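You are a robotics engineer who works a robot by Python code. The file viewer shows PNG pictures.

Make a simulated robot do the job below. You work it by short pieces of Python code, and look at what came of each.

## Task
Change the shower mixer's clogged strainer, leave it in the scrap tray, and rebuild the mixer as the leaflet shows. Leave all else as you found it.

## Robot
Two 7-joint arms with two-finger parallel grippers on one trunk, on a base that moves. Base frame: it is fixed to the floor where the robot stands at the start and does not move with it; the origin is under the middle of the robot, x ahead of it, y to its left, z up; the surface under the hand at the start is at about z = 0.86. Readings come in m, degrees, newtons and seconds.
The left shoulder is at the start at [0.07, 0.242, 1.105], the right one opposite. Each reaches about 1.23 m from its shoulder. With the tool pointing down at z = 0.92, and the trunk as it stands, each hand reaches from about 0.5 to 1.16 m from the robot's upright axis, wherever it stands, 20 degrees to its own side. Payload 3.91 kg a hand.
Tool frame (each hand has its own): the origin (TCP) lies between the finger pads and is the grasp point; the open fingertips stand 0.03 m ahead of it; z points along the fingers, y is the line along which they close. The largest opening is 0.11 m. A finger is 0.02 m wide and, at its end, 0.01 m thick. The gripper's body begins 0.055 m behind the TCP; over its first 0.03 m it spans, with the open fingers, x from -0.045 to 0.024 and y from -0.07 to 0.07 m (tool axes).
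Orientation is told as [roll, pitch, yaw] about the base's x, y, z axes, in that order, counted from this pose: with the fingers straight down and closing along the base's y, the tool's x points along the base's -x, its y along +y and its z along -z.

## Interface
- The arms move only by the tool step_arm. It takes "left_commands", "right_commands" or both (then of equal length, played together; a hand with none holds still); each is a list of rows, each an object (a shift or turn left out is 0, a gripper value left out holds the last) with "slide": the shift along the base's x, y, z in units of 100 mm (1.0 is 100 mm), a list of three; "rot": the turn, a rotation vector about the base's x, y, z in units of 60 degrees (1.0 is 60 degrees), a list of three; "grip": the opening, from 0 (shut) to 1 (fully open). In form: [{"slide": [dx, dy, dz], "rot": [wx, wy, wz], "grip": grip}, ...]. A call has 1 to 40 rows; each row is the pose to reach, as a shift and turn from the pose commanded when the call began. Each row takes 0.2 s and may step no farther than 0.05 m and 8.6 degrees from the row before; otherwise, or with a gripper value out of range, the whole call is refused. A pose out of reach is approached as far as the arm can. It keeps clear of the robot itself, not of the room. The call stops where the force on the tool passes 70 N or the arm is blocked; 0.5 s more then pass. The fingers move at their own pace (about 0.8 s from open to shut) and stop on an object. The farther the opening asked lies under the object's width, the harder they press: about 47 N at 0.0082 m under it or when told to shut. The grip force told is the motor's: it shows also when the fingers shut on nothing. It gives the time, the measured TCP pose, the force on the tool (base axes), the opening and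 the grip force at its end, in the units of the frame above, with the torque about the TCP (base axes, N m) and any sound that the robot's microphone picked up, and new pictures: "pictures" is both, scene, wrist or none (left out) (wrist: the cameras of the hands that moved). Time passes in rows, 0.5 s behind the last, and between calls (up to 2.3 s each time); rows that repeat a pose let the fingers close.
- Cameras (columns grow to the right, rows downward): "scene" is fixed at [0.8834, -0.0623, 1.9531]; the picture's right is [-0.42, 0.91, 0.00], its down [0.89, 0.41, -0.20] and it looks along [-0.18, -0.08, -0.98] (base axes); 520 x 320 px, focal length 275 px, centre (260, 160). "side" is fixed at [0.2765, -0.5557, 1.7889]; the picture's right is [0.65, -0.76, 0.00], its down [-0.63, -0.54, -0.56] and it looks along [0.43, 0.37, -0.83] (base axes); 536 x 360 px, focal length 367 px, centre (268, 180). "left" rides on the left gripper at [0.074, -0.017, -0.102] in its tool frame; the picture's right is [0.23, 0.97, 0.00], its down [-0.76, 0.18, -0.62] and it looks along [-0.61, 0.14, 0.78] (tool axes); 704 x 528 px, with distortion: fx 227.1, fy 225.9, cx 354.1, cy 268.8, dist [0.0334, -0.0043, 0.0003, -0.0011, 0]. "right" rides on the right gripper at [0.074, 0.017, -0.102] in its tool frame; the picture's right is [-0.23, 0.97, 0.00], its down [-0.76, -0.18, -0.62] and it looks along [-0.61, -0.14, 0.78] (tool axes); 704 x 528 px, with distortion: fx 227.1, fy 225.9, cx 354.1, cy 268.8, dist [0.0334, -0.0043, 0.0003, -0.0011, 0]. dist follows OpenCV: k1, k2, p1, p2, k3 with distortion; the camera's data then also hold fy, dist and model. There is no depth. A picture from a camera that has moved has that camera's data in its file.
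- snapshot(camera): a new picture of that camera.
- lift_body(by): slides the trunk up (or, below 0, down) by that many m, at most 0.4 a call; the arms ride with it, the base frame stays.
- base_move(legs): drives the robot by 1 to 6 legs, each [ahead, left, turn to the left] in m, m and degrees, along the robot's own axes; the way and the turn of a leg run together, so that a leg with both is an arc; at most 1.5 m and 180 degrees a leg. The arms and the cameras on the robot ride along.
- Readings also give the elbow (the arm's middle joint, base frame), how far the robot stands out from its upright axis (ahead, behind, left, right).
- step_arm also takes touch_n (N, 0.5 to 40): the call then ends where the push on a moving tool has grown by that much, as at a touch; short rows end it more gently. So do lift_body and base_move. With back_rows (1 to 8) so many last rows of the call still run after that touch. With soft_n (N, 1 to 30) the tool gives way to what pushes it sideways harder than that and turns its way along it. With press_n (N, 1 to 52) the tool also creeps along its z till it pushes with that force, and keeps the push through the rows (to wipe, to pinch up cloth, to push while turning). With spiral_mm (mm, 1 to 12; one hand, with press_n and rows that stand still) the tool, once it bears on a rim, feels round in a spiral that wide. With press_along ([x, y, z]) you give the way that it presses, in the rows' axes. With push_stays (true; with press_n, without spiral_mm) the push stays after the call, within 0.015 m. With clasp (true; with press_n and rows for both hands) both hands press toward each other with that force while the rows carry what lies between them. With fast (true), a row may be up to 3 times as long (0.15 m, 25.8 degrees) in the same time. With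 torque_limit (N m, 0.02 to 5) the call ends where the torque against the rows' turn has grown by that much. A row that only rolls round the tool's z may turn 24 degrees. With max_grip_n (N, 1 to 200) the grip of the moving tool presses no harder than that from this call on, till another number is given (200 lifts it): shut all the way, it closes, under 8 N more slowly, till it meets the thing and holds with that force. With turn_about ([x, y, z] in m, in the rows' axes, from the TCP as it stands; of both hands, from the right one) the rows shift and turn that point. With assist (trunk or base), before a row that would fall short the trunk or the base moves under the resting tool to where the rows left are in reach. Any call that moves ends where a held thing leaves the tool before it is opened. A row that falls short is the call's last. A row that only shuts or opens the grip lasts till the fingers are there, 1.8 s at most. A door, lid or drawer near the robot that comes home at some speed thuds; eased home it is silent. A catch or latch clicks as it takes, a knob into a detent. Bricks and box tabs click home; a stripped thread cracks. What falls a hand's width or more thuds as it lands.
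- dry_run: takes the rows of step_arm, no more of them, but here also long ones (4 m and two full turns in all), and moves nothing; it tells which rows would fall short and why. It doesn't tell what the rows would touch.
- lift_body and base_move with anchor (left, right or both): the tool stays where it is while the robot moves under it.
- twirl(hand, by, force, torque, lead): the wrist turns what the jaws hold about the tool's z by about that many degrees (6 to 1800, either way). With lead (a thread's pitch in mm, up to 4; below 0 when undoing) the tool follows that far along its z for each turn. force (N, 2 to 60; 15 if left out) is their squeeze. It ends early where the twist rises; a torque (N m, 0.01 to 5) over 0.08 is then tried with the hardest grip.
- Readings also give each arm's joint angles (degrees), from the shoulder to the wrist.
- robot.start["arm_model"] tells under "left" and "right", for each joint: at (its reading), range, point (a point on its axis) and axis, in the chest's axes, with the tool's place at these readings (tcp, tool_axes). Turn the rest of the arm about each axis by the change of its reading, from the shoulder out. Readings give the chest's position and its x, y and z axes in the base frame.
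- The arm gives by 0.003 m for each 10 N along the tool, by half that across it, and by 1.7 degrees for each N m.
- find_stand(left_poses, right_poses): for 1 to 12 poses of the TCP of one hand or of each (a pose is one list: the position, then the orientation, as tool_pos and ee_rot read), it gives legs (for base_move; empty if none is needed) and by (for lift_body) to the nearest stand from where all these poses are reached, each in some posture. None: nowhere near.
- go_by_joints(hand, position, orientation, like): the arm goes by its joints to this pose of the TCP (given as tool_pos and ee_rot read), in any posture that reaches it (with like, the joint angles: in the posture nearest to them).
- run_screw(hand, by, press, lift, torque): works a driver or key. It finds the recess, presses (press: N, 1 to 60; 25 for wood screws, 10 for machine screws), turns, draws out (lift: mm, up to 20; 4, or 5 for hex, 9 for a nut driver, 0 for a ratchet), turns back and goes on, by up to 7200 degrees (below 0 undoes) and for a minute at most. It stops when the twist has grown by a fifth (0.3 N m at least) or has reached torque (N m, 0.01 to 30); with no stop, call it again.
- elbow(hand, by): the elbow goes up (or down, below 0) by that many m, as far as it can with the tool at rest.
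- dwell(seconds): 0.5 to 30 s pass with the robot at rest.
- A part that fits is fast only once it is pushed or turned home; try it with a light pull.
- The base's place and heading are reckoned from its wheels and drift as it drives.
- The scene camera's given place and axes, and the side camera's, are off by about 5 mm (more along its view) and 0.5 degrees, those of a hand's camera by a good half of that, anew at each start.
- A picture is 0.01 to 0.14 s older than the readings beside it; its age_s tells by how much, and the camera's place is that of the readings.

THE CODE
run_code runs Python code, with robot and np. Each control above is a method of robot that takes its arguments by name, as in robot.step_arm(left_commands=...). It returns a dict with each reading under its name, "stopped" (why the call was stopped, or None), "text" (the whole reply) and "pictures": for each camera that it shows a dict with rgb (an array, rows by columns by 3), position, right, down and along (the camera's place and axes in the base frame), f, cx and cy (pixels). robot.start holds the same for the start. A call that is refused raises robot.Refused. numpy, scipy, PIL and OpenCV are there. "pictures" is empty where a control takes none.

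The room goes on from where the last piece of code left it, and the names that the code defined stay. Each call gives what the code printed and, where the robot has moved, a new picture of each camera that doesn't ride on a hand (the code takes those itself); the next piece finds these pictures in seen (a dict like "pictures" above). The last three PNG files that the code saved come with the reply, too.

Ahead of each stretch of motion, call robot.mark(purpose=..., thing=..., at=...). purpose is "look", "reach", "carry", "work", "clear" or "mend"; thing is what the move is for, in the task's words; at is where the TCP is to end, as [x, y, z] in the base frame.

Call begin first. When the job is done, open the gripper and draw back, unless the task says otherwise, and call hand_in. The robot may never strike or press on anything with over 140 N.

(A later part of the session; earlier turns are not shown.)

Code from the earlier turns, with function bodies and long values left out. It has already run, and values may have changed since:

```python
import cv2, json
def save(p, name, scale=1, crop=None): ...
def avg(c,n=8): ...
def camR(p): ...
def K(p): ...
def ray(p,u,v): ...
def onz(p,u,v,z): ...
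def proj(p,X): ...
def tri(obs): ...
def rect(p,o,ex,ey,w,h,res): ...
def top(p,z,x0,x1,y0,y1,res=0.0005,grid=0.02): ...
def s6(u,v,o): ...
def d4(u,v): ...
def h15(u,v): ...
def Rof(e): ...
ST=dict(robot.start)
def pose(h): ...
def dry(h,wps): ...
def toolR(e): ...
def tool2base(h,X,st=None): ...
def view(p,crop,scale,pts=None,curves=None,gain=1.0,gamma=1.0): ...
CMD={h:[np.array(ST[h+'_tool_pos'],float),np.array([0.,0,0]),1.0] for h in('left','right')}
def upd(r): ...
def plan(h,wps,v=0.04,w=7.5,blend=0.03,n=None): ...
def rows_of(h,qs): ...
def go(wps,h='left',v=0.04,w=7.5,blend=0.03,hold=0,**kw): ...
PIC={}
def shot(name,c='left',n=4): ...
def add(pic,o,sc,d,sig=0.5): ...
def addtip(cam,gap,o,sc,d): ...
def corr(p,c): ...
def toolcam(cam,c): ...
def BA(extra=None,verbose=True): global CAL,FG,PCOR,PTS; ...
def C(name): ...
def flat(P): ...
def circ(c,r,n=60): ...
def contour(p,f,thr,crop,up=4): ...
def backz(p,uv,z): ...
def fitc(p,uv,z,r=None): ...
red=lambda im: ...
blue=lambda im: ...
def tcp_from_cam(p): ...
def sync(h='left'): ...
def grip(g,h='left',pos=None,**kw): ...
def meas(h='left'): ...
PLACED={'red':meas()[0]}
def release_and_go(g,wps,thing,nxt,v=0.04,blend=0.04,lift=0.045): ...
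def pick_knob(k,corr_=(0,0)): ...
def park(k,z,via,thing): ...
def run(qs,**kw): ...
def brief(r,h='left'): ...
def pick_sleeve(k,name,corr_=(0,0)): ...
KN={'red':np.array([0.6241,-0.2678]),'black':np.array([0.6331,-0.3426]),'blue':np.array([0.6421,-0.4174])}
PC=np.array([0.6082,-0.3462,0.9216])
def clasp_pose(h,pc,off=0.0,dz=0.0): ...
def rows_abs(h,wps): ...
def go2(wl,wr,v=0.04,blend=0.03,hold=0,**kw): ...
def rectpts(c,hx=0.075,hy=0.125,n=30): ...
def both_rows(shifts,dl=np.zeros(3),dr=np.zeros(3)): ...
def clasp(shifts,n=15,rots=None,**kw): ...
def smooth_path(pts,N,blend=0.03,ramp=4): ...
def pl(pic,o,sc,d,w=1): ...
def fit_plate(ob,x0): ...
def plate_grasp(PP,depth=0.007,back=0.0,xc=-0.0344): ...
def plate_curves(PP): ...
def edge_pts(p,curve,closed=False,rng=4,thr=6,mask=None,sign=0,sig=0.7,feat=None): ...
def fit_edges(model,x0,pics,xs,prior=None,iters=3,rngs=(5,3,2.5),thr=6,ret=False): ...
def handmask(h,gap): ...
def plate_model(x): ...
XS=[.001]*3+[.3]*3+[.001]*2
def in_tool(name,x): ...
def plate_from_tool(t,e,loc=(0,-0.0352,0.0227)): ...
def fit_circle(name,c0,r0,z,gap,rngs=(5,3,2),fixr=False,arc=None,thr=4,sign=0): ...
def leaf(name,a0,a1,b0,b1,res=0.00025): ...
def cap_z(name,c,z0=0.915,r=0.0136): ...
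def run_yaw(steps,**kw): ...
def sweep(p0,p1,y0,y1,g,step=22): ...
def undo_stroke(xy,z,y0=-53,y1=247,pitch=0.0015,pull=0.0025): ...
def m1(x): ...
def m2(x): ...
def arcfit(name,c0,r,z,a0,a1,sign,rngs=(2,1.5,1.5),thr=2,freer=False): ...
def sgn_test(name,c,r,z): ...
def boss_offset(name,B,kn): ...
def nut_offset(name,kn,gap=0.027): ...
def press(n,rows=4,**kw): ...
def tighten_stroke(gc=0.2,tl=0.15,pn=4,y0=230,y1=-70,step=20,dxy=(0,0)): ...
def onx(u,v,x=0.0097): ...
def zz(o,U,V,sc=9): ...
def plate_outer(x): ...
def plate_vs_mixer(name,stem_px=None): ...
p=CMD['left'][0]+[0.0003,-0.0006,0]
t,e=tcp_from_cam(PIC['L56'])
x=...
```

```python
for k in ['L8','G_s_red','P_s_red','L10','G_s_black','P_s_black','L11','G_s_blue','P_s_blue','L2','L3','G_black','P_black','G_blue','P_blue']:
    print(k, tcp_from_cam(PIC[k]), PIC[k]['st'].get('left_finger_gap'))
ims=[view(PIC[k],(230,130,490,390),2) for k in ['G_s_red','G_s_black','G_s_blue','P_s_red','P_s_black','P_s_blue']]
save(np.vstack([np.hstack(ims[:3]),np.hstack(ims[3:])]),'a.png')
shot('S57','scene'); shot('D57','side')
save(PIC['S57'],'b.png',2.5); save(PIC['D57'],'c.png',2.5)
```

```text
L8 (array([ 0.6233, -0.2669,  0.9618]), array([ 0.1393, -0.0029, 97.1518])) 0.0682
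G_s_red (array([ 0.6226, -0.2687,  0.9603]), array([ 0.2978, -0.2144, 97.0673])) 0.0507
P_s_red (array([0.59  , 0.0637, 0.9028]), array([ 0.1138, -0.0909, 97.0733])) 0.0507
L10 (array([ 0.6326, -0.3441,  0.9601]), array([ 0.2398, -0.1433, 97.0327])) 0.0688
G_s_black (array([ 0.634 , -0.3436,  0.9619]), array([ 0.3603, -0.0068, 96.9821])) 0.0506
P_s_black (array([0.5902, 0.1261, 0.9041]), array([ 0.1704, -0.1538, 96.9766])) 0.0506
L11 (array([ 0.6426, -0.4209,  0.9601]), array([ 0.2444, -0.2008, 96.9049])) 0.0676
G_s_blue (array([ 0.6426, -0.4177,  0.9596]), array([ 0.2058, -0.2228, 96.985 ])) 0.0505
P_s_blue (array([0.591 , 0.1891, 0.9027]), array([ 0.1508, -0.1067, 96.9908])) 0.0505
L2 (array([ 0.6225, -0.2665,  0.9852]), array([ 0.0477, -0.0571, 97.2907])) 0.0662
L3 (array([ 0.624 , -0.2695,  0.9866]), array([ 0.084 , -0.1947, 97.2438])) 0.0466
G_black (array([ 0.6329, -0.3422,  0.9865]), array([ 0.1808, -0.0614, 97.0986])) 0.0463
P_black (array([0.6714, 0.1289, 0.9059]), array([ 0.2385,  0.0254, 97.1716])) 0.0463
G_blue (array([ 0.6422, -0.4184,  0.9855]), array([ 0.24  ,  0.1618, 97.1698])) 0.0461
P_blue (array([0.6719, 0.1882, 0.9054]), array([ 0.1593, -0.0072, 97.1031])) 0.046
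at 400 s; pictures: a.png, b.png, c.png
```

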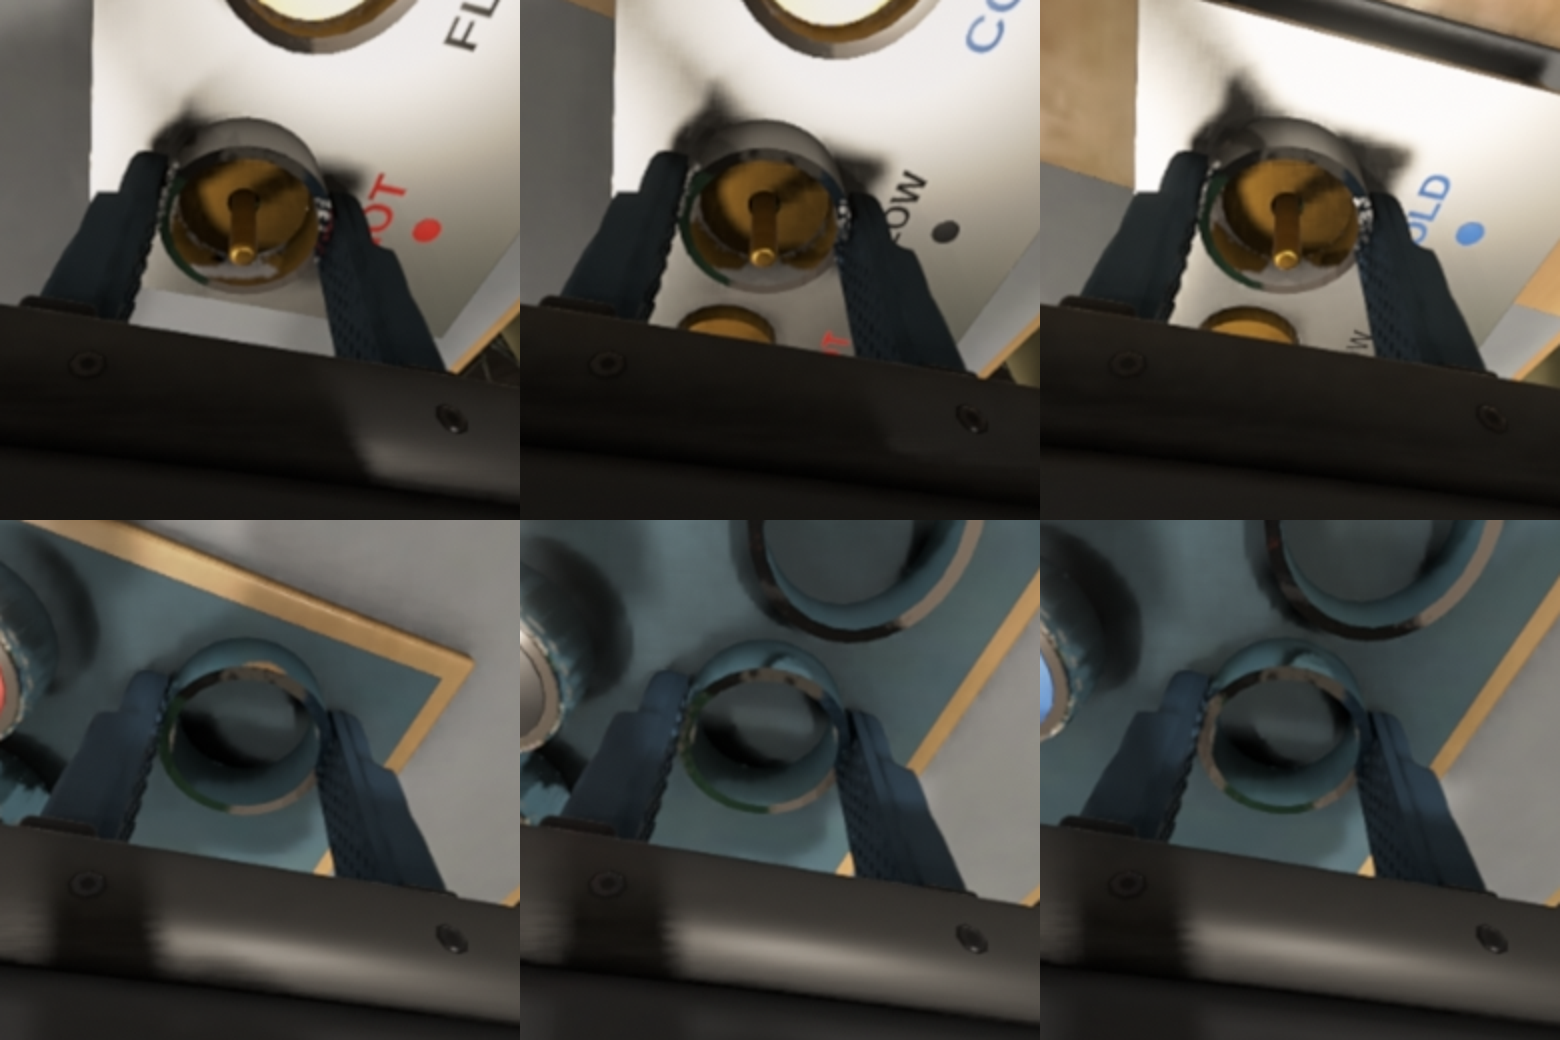

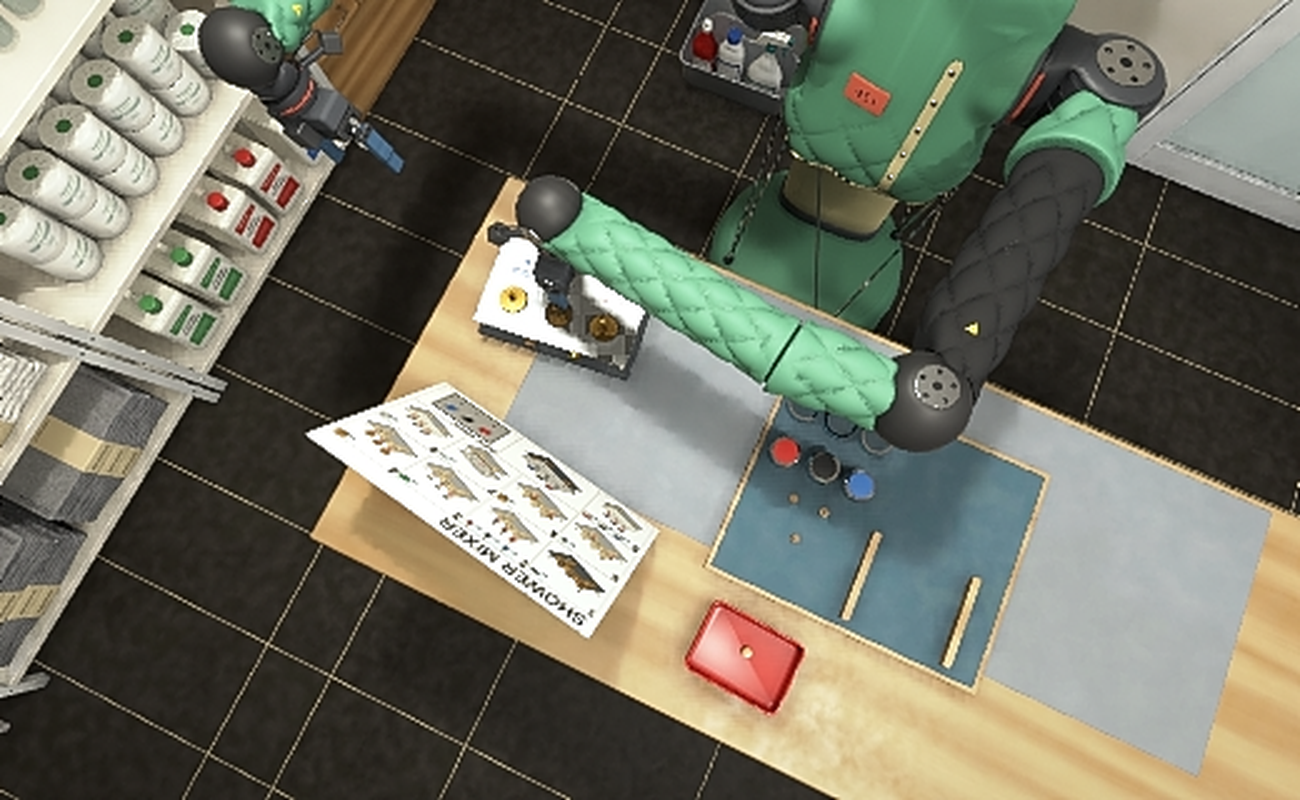

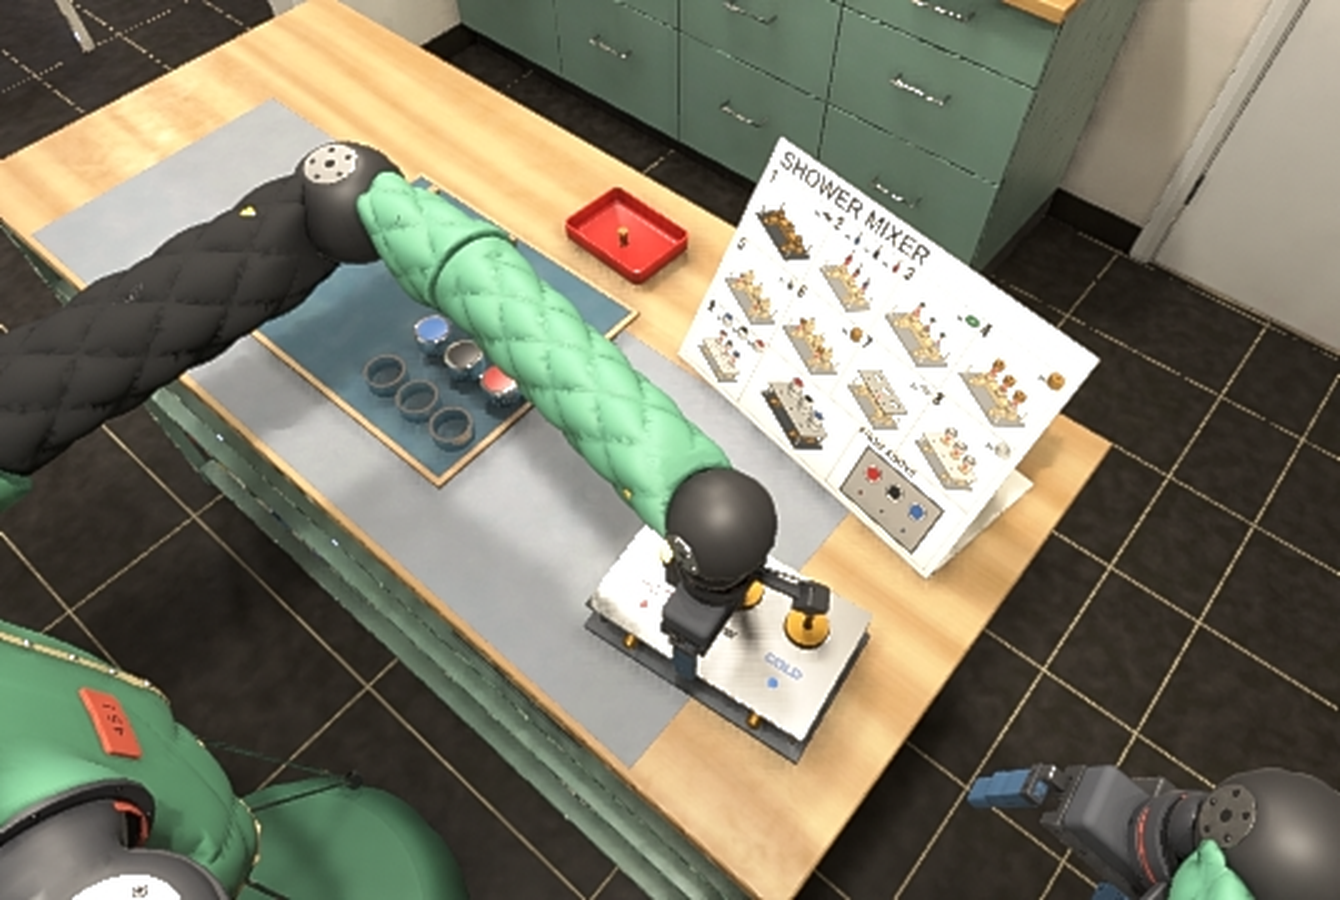

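```python
p=CMD['left'][0]
T=PLACED['s_blue']
robot.mark(purpose='clear',thing='cover plate',at=[float(p[0]),float(p[1]),1.02])
qs=plan('left',[([p[0]-0.001,p[1],1.025],[0,0,97],0.75),([0.585,-0.15,1.03],[0,0,97],0.62),([T[0],T[1],0.99],),([T[0],T[1],T[2]+0.008],)],v=0.042,blend=0.025)
for q in qs: print(q.round(4))
n0=next(i for i,q in enumerate(qs) if q[2]>1.0)
robot.mark(purpose='reach',thing='sleeve',at=list(map(float,T)))
last=qs[-1].copy()
for dz in (0.004,0.001,0.0):
    q=last.copy(); q[2]=T[2]+dz; qs.append(q)
r=run({'left':qs})
shot('L57'); print(tcp_from_cam(PIC['L57']))
save(np.hstack([view(PIC[k],(230,130,490,390),3) for k in ['L57','P_s_blue']]),'a.png')
```

```text
[ 0.5722 -0.3511  0.9827 -0.0676  0.1352 97.0676  0.75  ]
[ 0.5722 -0.3428  1.0208 -0.0071  0.0143 97.0071  0.7446]
[ 0.5748 -0.3034  1.0262  0.      0.     97.      0.7191]
[ 0.5775 -0.263   1.0272  0.      0.     97.      0.693 ]
[ 0.5802 -0.2226  1.0282  0.      0.     97.      0.6669]
[ 0.5829 -0.1822  1.0292  0.      0.     97.      0.6408]
[ 0.585  -0.1418  1.0286  0.      0.     97.      0.6218]
[ 0.5859 -0.1015  1.0243  0.      0.     97.      0.62  ]
[ 0.5866 -0.0613  1.0196  0.      0.     97.      0.62  ]
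[ 0.5874 -0.0211  1.0148  0.      0.     97.      0.62  ]
[ 0.5881  0.0191  1.0101  0.      0.     97.      0.62  ]
[ 0.5889  0.0593  1.0053  0.      0.     97.      0.62  ]
[ 0.5896  0.0995  1.0006  0.      0.     97.      0.62  ]
[ 0.5904  0.1398  0.9959  0.      0.     97.      0.62  ]
[ 0.5911  0.1792  0.9881  0.      0.     97.      0.62  ]
[ 0.5913  0.1896  0.951   0.      0.     97.      0.62  ]
[ 0.5913  0.1896  0.9227  0.      0.     97.      0.62  ]
[ 0.5913  0.1896  0.9105  0.      0.     97.      0.62  ]
t 404.4 stop: None | pos [0.5928, 0.1928, 0.9029] rot [-0.2, -0.2, 97.1] F [0.0, 0.6, 1.4] T [0.02, 0.02, -0.01] gap 0.0686 gf 0.0
   > stops so far: 1
(array([0.5902, 0.1924, 0.903 ]), array([-0.0687, -0.239 , 97.1183]))
at 404 s; pictures: scene, side, a.png
```

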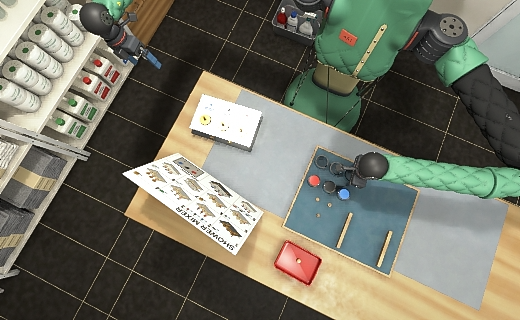

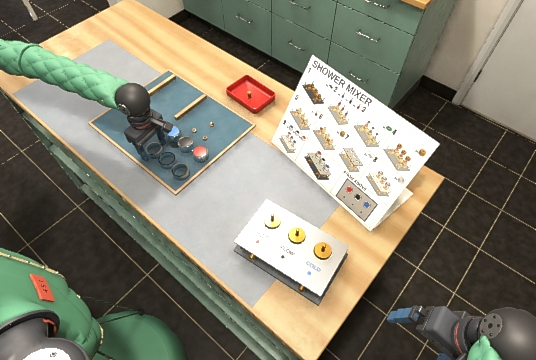

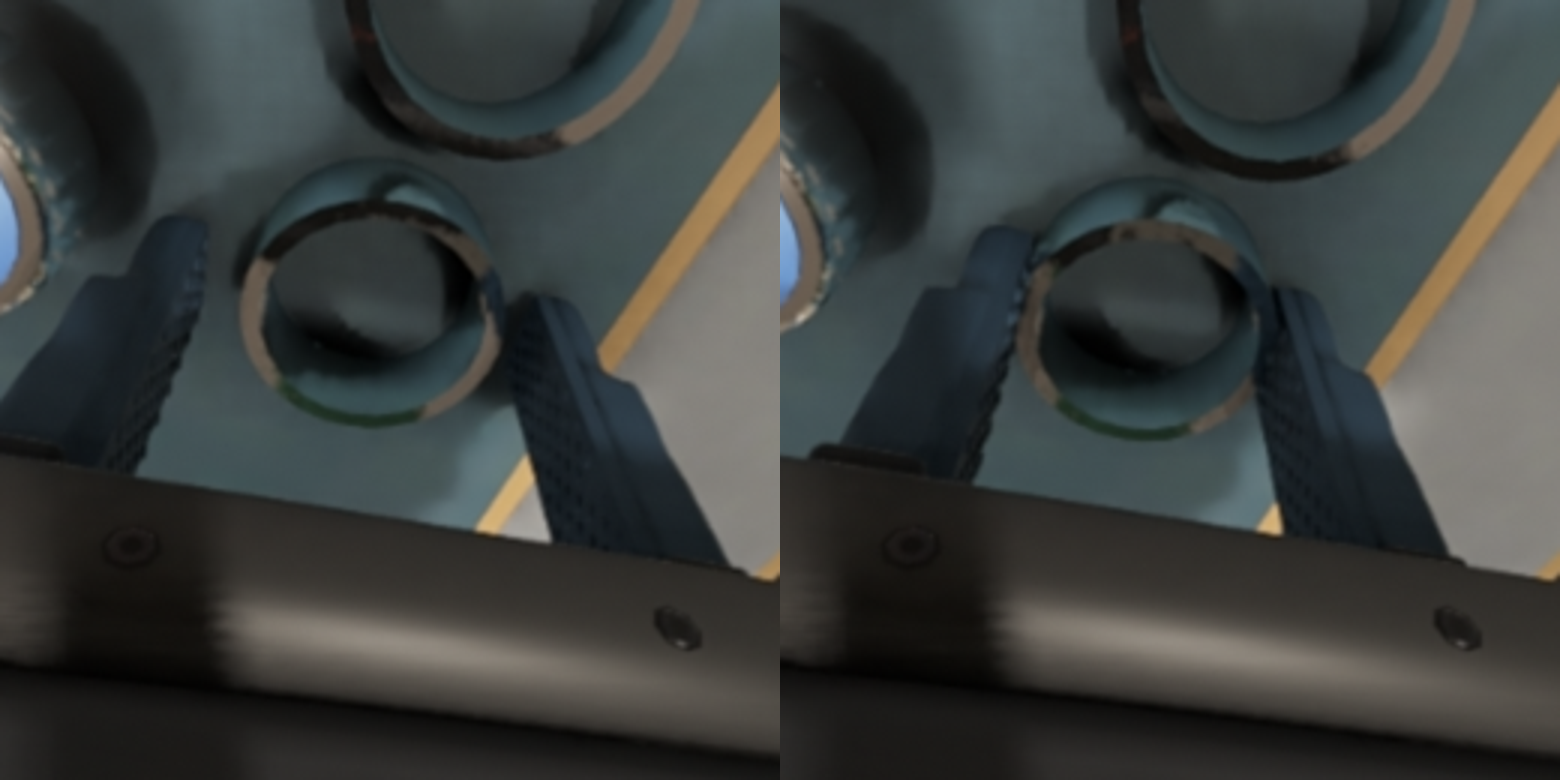

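```python
def sleeve_rel(name,gap,dz=-0.0135,c0=None):
    t,e=tcp_from_cam(PIC[name])
    c=t[:2] if c0 is None else c0
    x=fit_circle(name,c,0.025,t[2]+dz,gap,rngs=(5,3,2),fixr=True,thr=3)
    return x[:2]-t[:2],x,t
for k,g,c0 in [('L57',0.068,[0.591,0.189]),('P_s_blue',0.0505,None),('G_s_blue',0.0505,None),('G_s_red',0.0505,None),('G_s_black',0.0505,None)]:
    d,x,t=sleeve_rel(k,g,c0=c0); print(k,d*1000,x,t)
ims=[]
for k,g,c0 in [('L57',0.068,[0.591,0.189]),('G_s_blue',0.0505,None)]:
    d,x,t=sleeve_rel(k,g,c0=c0)
    ims.append(view(C(k),(290,170,420,300),6,curves=[circ([x[0],x[1],t[2]-0.0135],0.025),circ([x[0],x[1],t[2]-0.0135],0.0218),circ([x[0],x[1],t[2]-0.0358],0.025)],gamma=0.7))
save(np.hstack(ims),'a.png')
```

```text
edges 66 med res 0.14 px
L57 [ 0.2793 -3.6512] [0.5905 0.1887 0.0257] [0.5902 0.1924 0.903 ]
  edges 36 med res 0.48 px
P_s_blue [ 3.1919 -1.8566] [0.5942 0.1873 0.025 ] [0.591  0.1891 0.9027]
  edges 46 med res 0.09 px
G_s_blue [-0.0205  0.1645] [ 0.6426 -0.4175  0.0257] [ 0.6426 -0.4177  0.9596]
  edges 28 med res 0.08 px
G_s_red [ 0.1343 -0.6458] [ 0.6228 -0.2694  0.025 ] [ 0.6226 -0.2687  0.9603]
  edges 50 med res 0.07 px
G_s_black [0.097 0.346] [ 0.6341 -0.3432  0.0253] [ 0.634  -0.3436  0.9619]
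  edges 66 med res 0.14 px
  edges 46 med res 0.09 px
at 404 s; pictures: a.png
```

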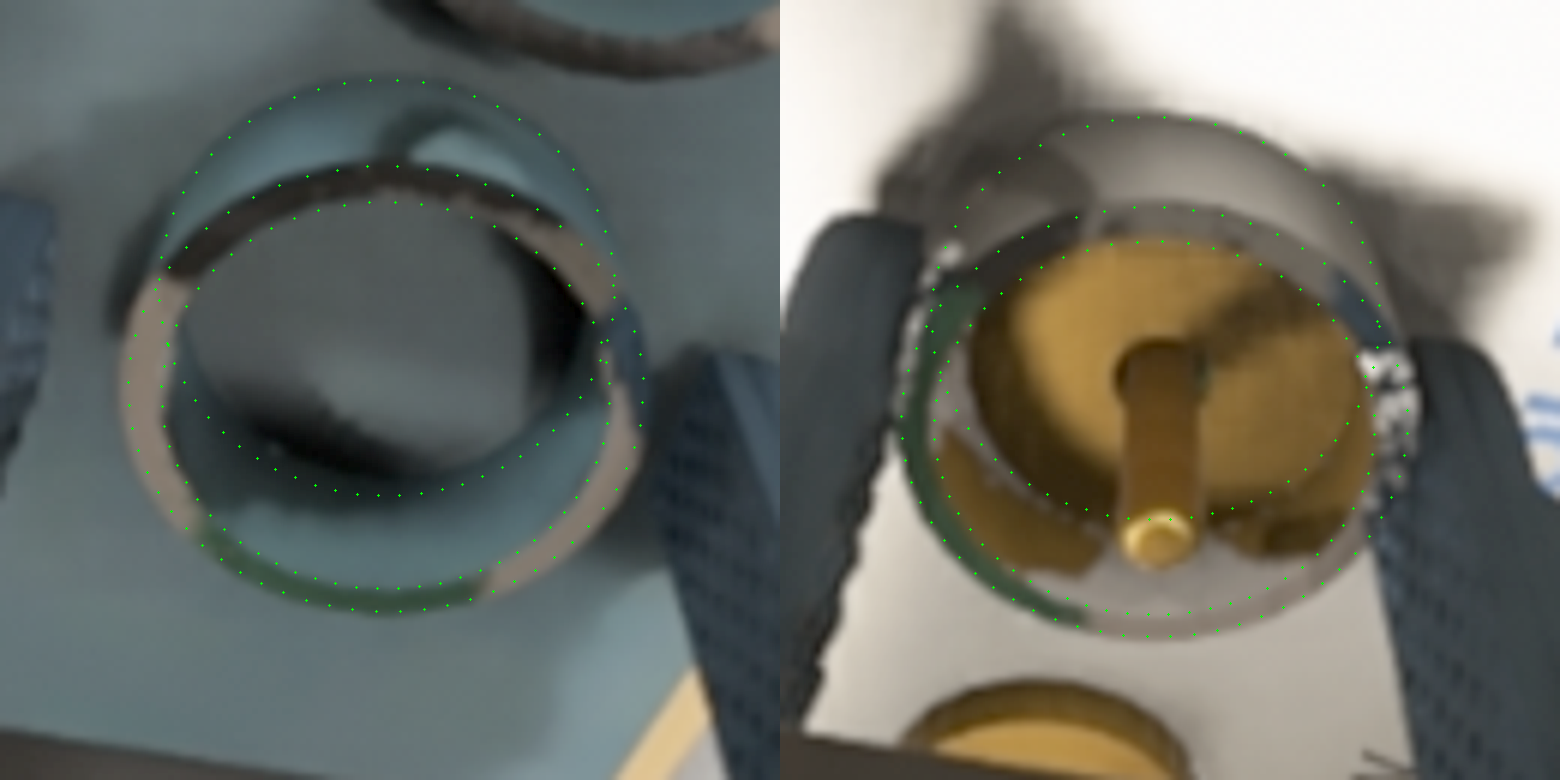

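```python
p=CMD['left'][0].copy()
robot.mark(purpose='reach',thing='sleeve',at=[float(p[0]),float(p[1]-0.003),float(p[2])])
r=grip(0.0,pos=p+[0.0002,-0.003,0],max_grip_n=20)
shot('G3_s_blue'); d,x,t=sleeve_rel('G3_s_blue',0.0505); print(d*1000,t)
def carry_over(k,z_end,off=(0,0),ztravel=1.035,tail=(0.012,0.005,0.0015,0.0)):
    p=CMD['left'][0].copy(); c=KN[k]+np.array(off)
    qs=plan('left',[([p[0],p[1],0.99],),([p[0]*0.5+c[0]*0.5,-0.12,ztravel],),([c[0],c[1],ztravel],),([c[0],c[1],z_end+0.022],)],v=0.04,blend=0.03)
    last=qs[-1].copy()
    for dz in tail:
        q=last.copy(); q[2]=z_end+dz; qs.append(q)
    return qs
assert 0.048<ST['left_finger_gap']<0.053
qs=carry_over('blue',0.973,off=(0,0.001))
print(np.array(qs)[:,:3].round(3))
robot.mark(purpose='carry',thing='sleeve',at=[*map(float,KN['blue']),0.960])
r=run({'left':qs})
shot('L58'); shot('R58','right'); PCOR['R58']=PCOR['R18']; print(tcp_from_cam(PIC['L58']))
save(np.hstack([view(PIC[k],(290,160,420,300),6,gamma=0.8) for k in ['L58','G_s_blue']]),'a.png')
save(view(PIC['R58'],(430,40,704,280),4),'b.png')
```

```text
t 406.1 stop: None | pos [0.5915, 0.1882, 0.9041] rot [0.2, -0.6, 97.2] F [-0.2, -0.3, -0.5] T [-0.02, 0.01, 0.0] gap 0.0506 gf 18.2
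   > stops so far: 1
  edges 47 med res 1.03 px
[ 0.2759 -0.5789] [0.5918 0.1876 0.9031]
[[ 0.592  0.187  0.922]
 [ 0.592  0.187  0.961]
 [ 0.593  0.168  0.992]
 [ 0.596  0.13   0.998]
 [ 0.599  0.091  1.004]
 [ 0.603  0.053  1.01 ]
 [ 0.606  0.015  1.015]
 [ 0.609 -0.023  1.021]
 [ 0.612 -0.061  1.026]
 [ 0.615 -0.1    1.032]
 [ 0.618 -0.138  1.035]
 [ 0.622 -0.177  1.035]
 [ 0.625 -0.215  1.035]
 [ 0.628 -0.254  1.035]
 [ 0.632 -0.293  1.035]
 [ 0.635 -0.331  1.035]
 [ 0.638 -0.37   1.035]
 [ 0.641 -0.408  1.031]
 [ 0.642 -0.416  1.007]
 [ 0.642 -0.416  0.995]
 [ 0.642 -0.416  0.985]
 [ 0.642 -0.416  0.978]
 [ 0.642 -0.416  0.974]
 [ 0.642 -0.416  0.973]]
t 411.0 stop: None | pos [0.6426, -0.4158, 0.9744] rot [0.1, -0.3, 97.4] F [0.5, -0.4, 0.3] T [0.01, 0.03, 0.0] gap 0.0506 gf 18.4
   > stops so far: 1
(array([ 0.6436, -0.4162,  0.9746]), array([ 0.0807, -0.3561, 97.2576]))
at 411 s; pictures: scene, side, a.png, b.png
```

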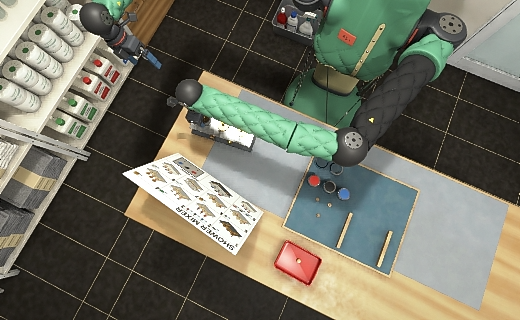

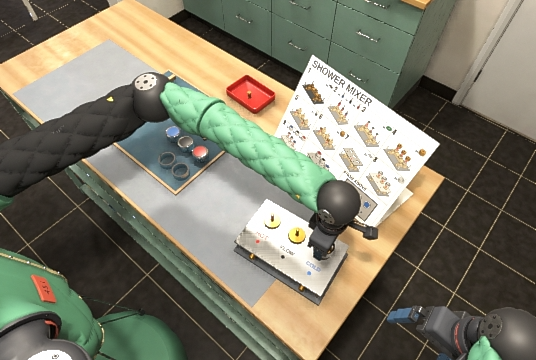

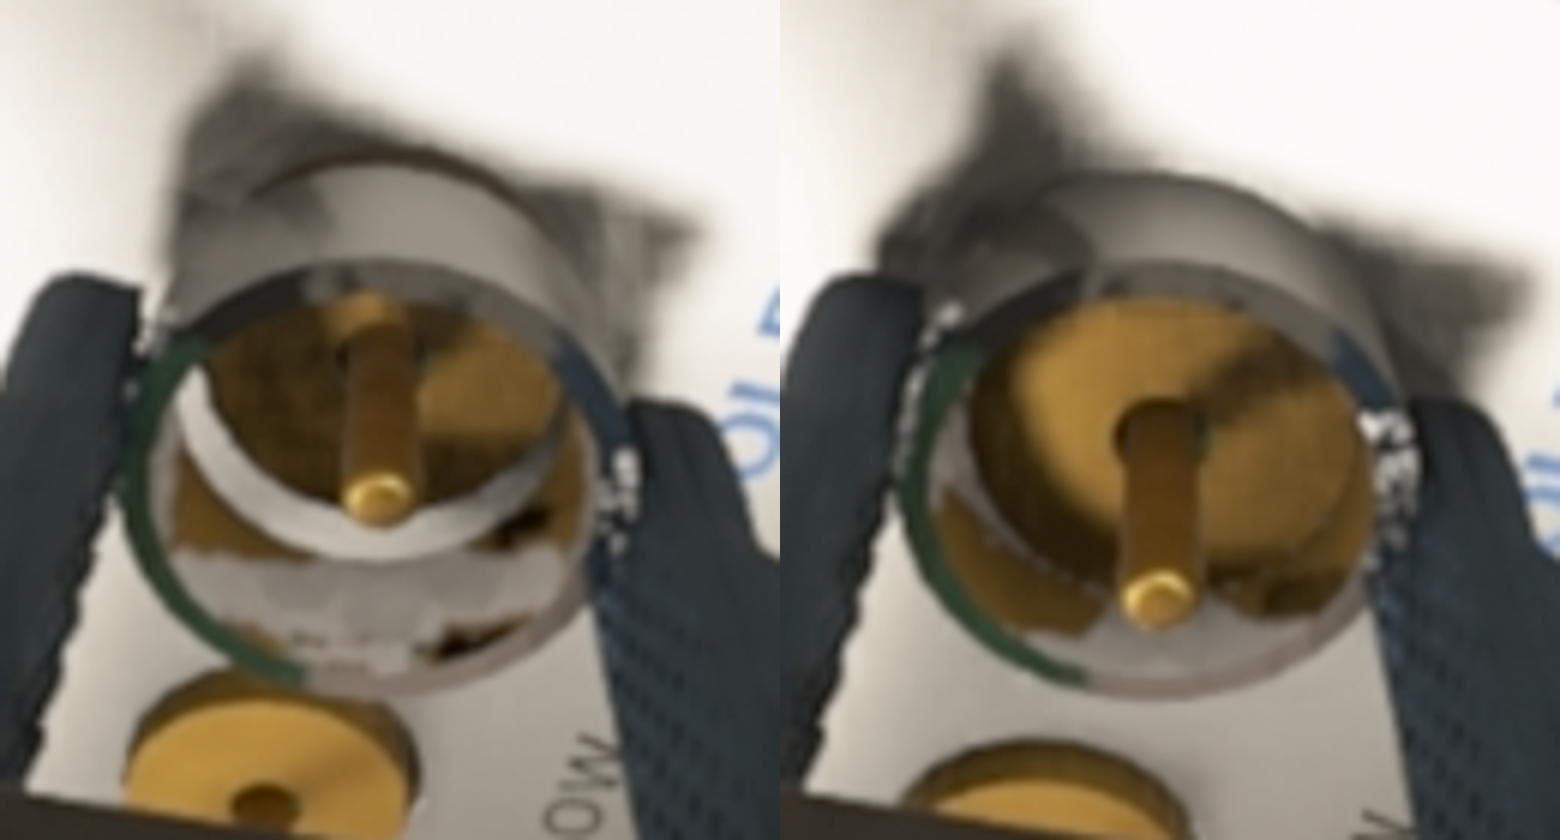

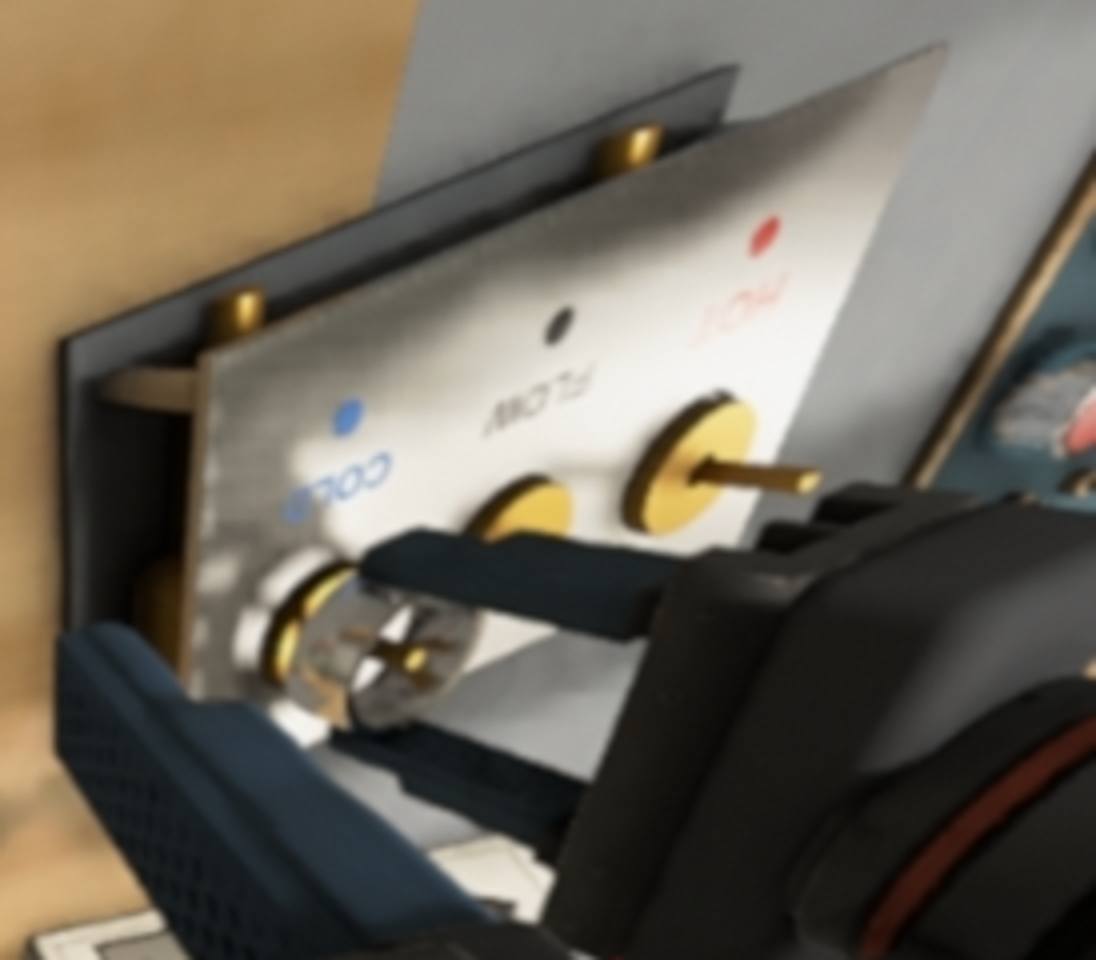

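```python
def stem_rel(name,k,ztop=0.961):
    t,e=tcp_from_cam(PIC[name]); cam=C(name)
    uv=proj(cam,np.r_[KN[k],ztop]); x0,y0=int(uv[0])-9,int(uv[1])-9
    im=cv2.resize(PIC[name]['rgb'][y0:y0+19,x0:x0+19].astype(np.float32),None,fx=8,fy=8,interpolation=cv2.INTER_CUBIC)
    s=(im[...,0]+im[...,1])/2-im[...,2]*0.9
    m=(s>0.5*(np.percentile(s,99.5)+np.percentile(s,60))).astype(np.uint8)
    m=cv2.morphologyEx(m,cv2.MORPH_CLOSE,np.ones((15,15),np.uint8))
    n,lab,stt,cen=cv2.connectedComponentsWithStats(m)
    i=1+np.argmin(np.linalg.norm(cen[1:]-76,axis=1)-0.01*stt[1:,4])
    u=(cen[i]+.5)/8-.5+[x0,y0]
    X=backz(cam,u[None],ztop)[0]
    x=fit_circle(name,X[:2],0.0036,ztop,0.0505,rngs=(1.5,1.2,1),thr=3)
    return X[:2]-t[:2],x[:2]-t[:2],x
ims=[]
for n_,k in [('L58','blue'),('G_s_blue','blue'),('G_s_black','black'),('G_s_red','red')]:
    a,b,x=stem_rel(n_,k); d,xs,t=sleeve_rel(n_,0.0505); print(n_,'stem',a*1000,b*1000,'sleeve',d*1000,'tcp',t, 'r',x[2])
    if k=='blue': ims.append(view(C(n_),(290,160,420,300),6,curves=[circ([x[0],x[1],0.961],x[2],16),circ([x[0],x[1],0.9305],0.0213),circ([xs[0],xs[1],t[2]-0.0135],0.0253),circ([xs[0],xs[1],t[2]-0.0358],0.0218)],gamma=0.7))
save(np.hstack(ims),'a.png')
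```

```text
edges 66 med res 0.14 px
  edges 43 med res 0.28 px
L58 stem [ 0.6437 -1.1192] [-0.3192 -0.4106] sleeve [ 0.2354 -0.6347] tcp [ 0.6436 -0.4162  0.9746] r 0.003340231476710096
  edges 68 med res 0.12 px
  edges 46 med res 0.09 px
G_s_blue stem [ 0.2391 -0.1098] [-0.7175  0.5628] sleeve [-0.0205  0.1645] tcp [ 0.6426 -0.4177  0.9596] r 0.003222528263737966
  edges 74 med res 0.12 px
  edges 50 med res 0.07 px
G_s_black stem [1.0864 1.082 ] [-0.2771  1.7805] sleeve [0.097 0.346] tcp [ 0.634  -0.3436  0.9619] r 0.003345562318891005
  edges 68 med res 0.06 px
  edges 28 med res 0.08 px
G_s_red stem [ 2.0187 -0.7935] [0.5224 0.0663] sleeve [ 0.1343 -0.6458] tcp [ 0.6226 -0.2687  0.9603] r 0.003382388311585772
at 411 s; pictures: a.png
```

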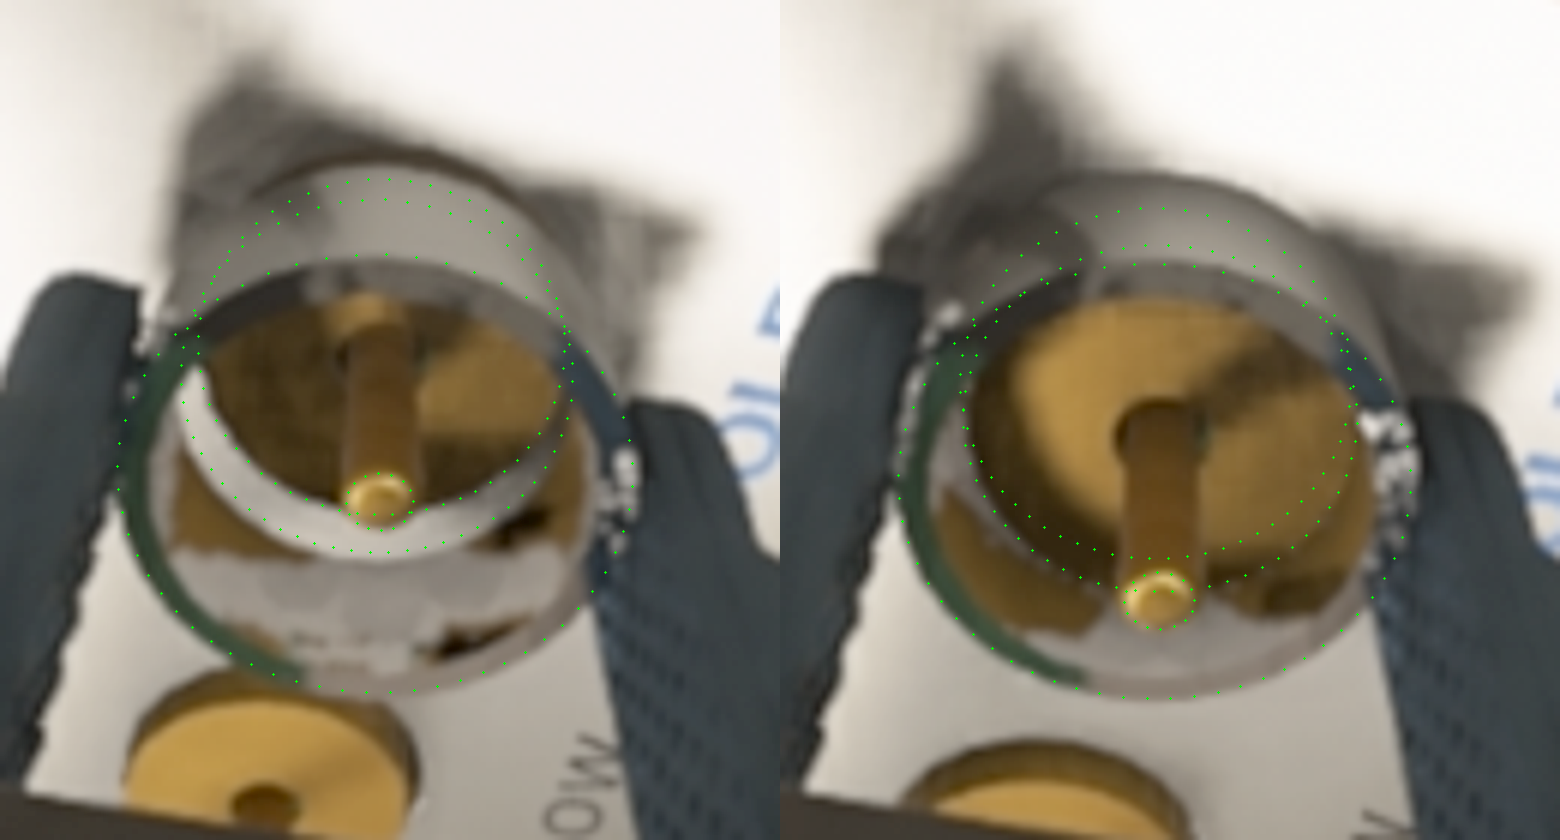

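```python
def lower(z_to,d=(0,0),touch=5,step=0.004):
    p,e,g=CMD['left']; p=p.copy(); qs=[]
    n=int(np.ceil((p[2]-z_to)/step))
    for i in range(1,n+1):
        qs.append(np.r_[p[0]+d[0],p[1]+d[1],p[2]+(z_to-p[2])*i/n,e,g])
    return run({'left':qs},touch_n=touch)
robot.mark(purpose='carry',thing='sleeve',at=[*map(float,KN['blue']),0.960])
r=lower(0.957,d=(-0.0003,-0.0003),touch=4)
shot('L59'); print(tcp_from_cam(PIC['L59']))
save(np.hstack([view(PIC[k],(290,160,420,300),6,gamma=0.8) for k in ['L59','G_s_blue']]),'a.png')
```

```text
t 412.8 stop: stopped in row 5 (left hand): the force on the tool changed by as much as was asked; the commanded pose now lies on the row's line, as far along as the tool got | pos [0.6416, -0.4167, 0.9594] rot [0.1, -0.3, 97.4] F [-0.4, 0.1, 0.3] T [0.02, 0.03, 0.01] gap 0.0506 gf 18.2
   > stops so far: 1
(array([ 0.6423, -0.4162,  0.9595]), array([ 0.1028, -0.2757, 97.2942]))
at 413 s; pictures: scene, side, a.png
```

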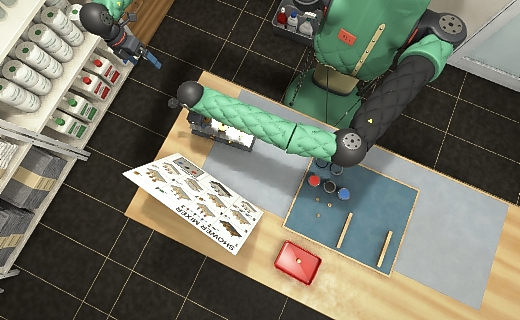

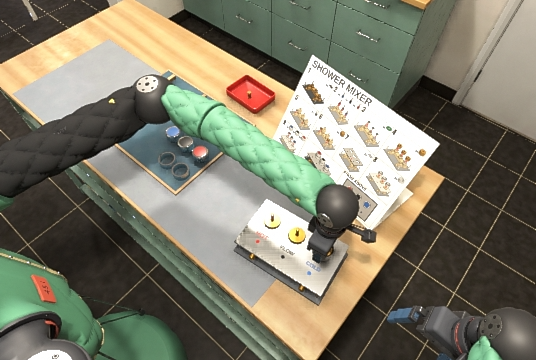

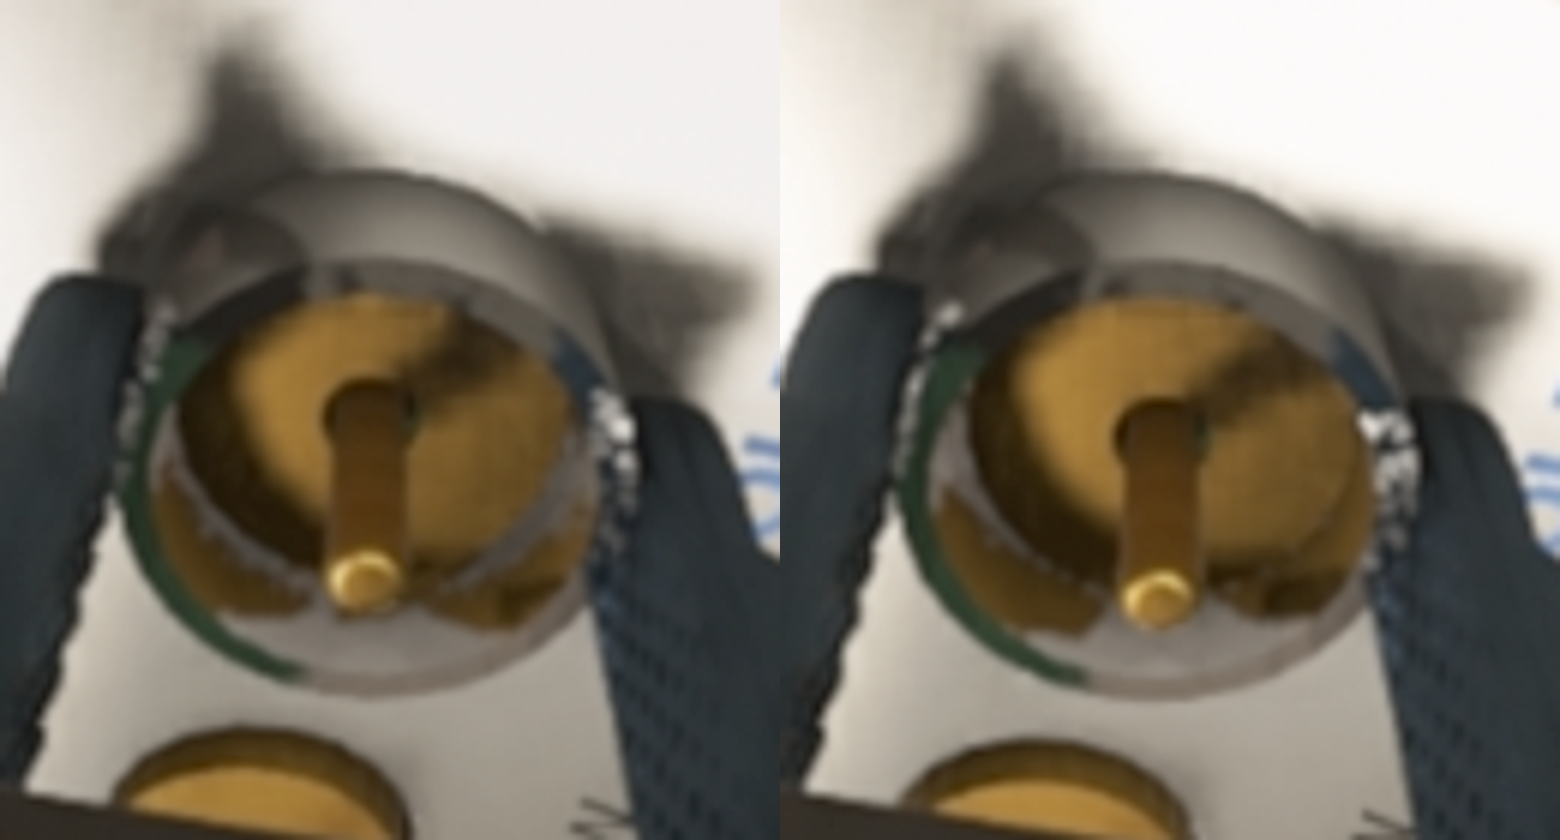

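```python
def chk(n_,k):
    a,b,x=stem_rel(n_,k); d,xs,t=sleeve_rel(n_,0.0505); print(n_,'stem-sleeve mm',(b-d)*1000,'stem',x,'sleeve',xs,'tcp',t); return b-d
chk('L59','blue'); chk('G_s_blue','blue')
print(CMD['left'])
```

```text
edges 65 med res 0.11 px
  edges 50 med res 0.06 px
L59 stem-sleeve mm [ 1.2199 -1.1065] stem [ 0.6436 -0.4174  0.0032] sleeve [ 0.6424 -0.4163  0.0256] tcp [ 0.6423 -0.4162  0.9595]
  edges 68 med res 0.12 px
  edges 46 med res 0.09 px
G_s_blue stem-sleeve mm [-0.697   0.3983] stem [ 0.6419 -0.4171  0.0032] sleeve [ 0.6426 -0.4175  0.0257] tcp [ 0.6426 -0.4177  0.9596]
[array([ 0.6418, -0.4167,  0.9594]), array([ 0.,  0., 97.]), 0.0]
at 413 s; pictures: none, as the robot has not moved
```

```python
def to_mat(T,g,off=(0,-0.0018),tail=(0.004,0.001,0.0)):
    p=CMD['left'][0].copy(); x,y=T[0]+off[0],T[1]+off[1]
    qs=plan('left',[([p[0],p[1],1.028],[0,0,97],None),([0.5*(p[0]+x),max(-0.15,p[1]+0.1),1.028],[0,0,97],g),([x,y,0.995],),([x,y,T[2]+0.008],)],v=0.042,blend=0.028)
    last=qs[-1].copy()
    for dz in tail:
        q=last.copy(); q[2]=T[2]+dz; qs.append(q)
    return qs
p=CMD['left'][0].copy()
robot.mark(purpose='clear',thing='sleeve',at=[float(p[0]),float(p[1]),1.02])
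r=grip(0.62,pos=p+[0.001,-0.0012,0.0])
shot('L60'); 
T=PLACED['s_black'].copy(); T[2]=0.9027
robot.mark(purpose='reach',thing='sleeve',at=list(map(float,T)))
qs=to_mat(T,0.62); print(np.array(qs)[:,:3].round(3))
r=run({'left':qs})
shot('L61'); d,x,t=sleeve_rel('L61',0.068,c0=T[:2]); print(d*1000,x,t)
save(np.hstack([view(C('L60'),(290,160,420,300),6,gamma=0.8),view(C('L61'),(290,160,420,300),6,curves=[circ([x[0],x[1],t[2]-0.0135],0.0253)],gamma=0.7)]),'a.png')
shot('R61','right'); PCOR['R61']=PCOR['R18']; save(view(PIC['R61'],(430,40,704,280),4),'b.png')
```

```text
t 413.4 stop: None | pos [0.6415, -0.4166, 0.9583] rot [0.2, -0.4, 97.2] F [0.5, -0.4, -0.4] T [0.02, 0.02, 0.03] gap 0.0688 gf 0.0
   > stops so far: 1
[[ 0.643 -0.418  0.98 ]
 [ 0.642 -0.412  1.02 ]
 [ 0.638 -0.373  1.028]
 [ 0.634 -0.332  1.028]
 [ 0.631 -0.291  1.028]
 [ 0.627 -0.25   1.028]
 [ 0.623 -0.209  1.028]
 [ 0.619 -0.168  1.028]
 [ 0.615 -0.127  1.025]
 [ 0.611 -0.087  1.02 ]
 [ 0.607 -0.046  1.015]
 [ 0.603 -0.005  1.011]
 [ 0.599  0.036  1.006]
 [ 0.595  0.076  1.001]
 [ 0.592  0.115  0.991]
 [ 0.591  0.124  0.952]
 [ 0.591  0.124  0.923]
 [ 0.591  0.124  0.911]
 [ 0.591  0.124  0.907]
 [ 0.591  0.124  0.904]
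 [ 0.591  0.124  0.903]]
t 417.9 stop: None | pos [0.5912, 0.1261, 0.903] rot [0.2, -0.4, 97.1] F [-1.2, -0.1, 0.9] T [0.0, 0.0, 0.0] gap 0.0688 gf 0.0
   > stops so far: 1
  edges 68 med res 0.14 px
[0.7307 1.7619] [0.5909 0.1262 0.0256] [0.5901 0.1244 0.9045]
at 418 s; pictures: scene, side, a.png, b.png
```

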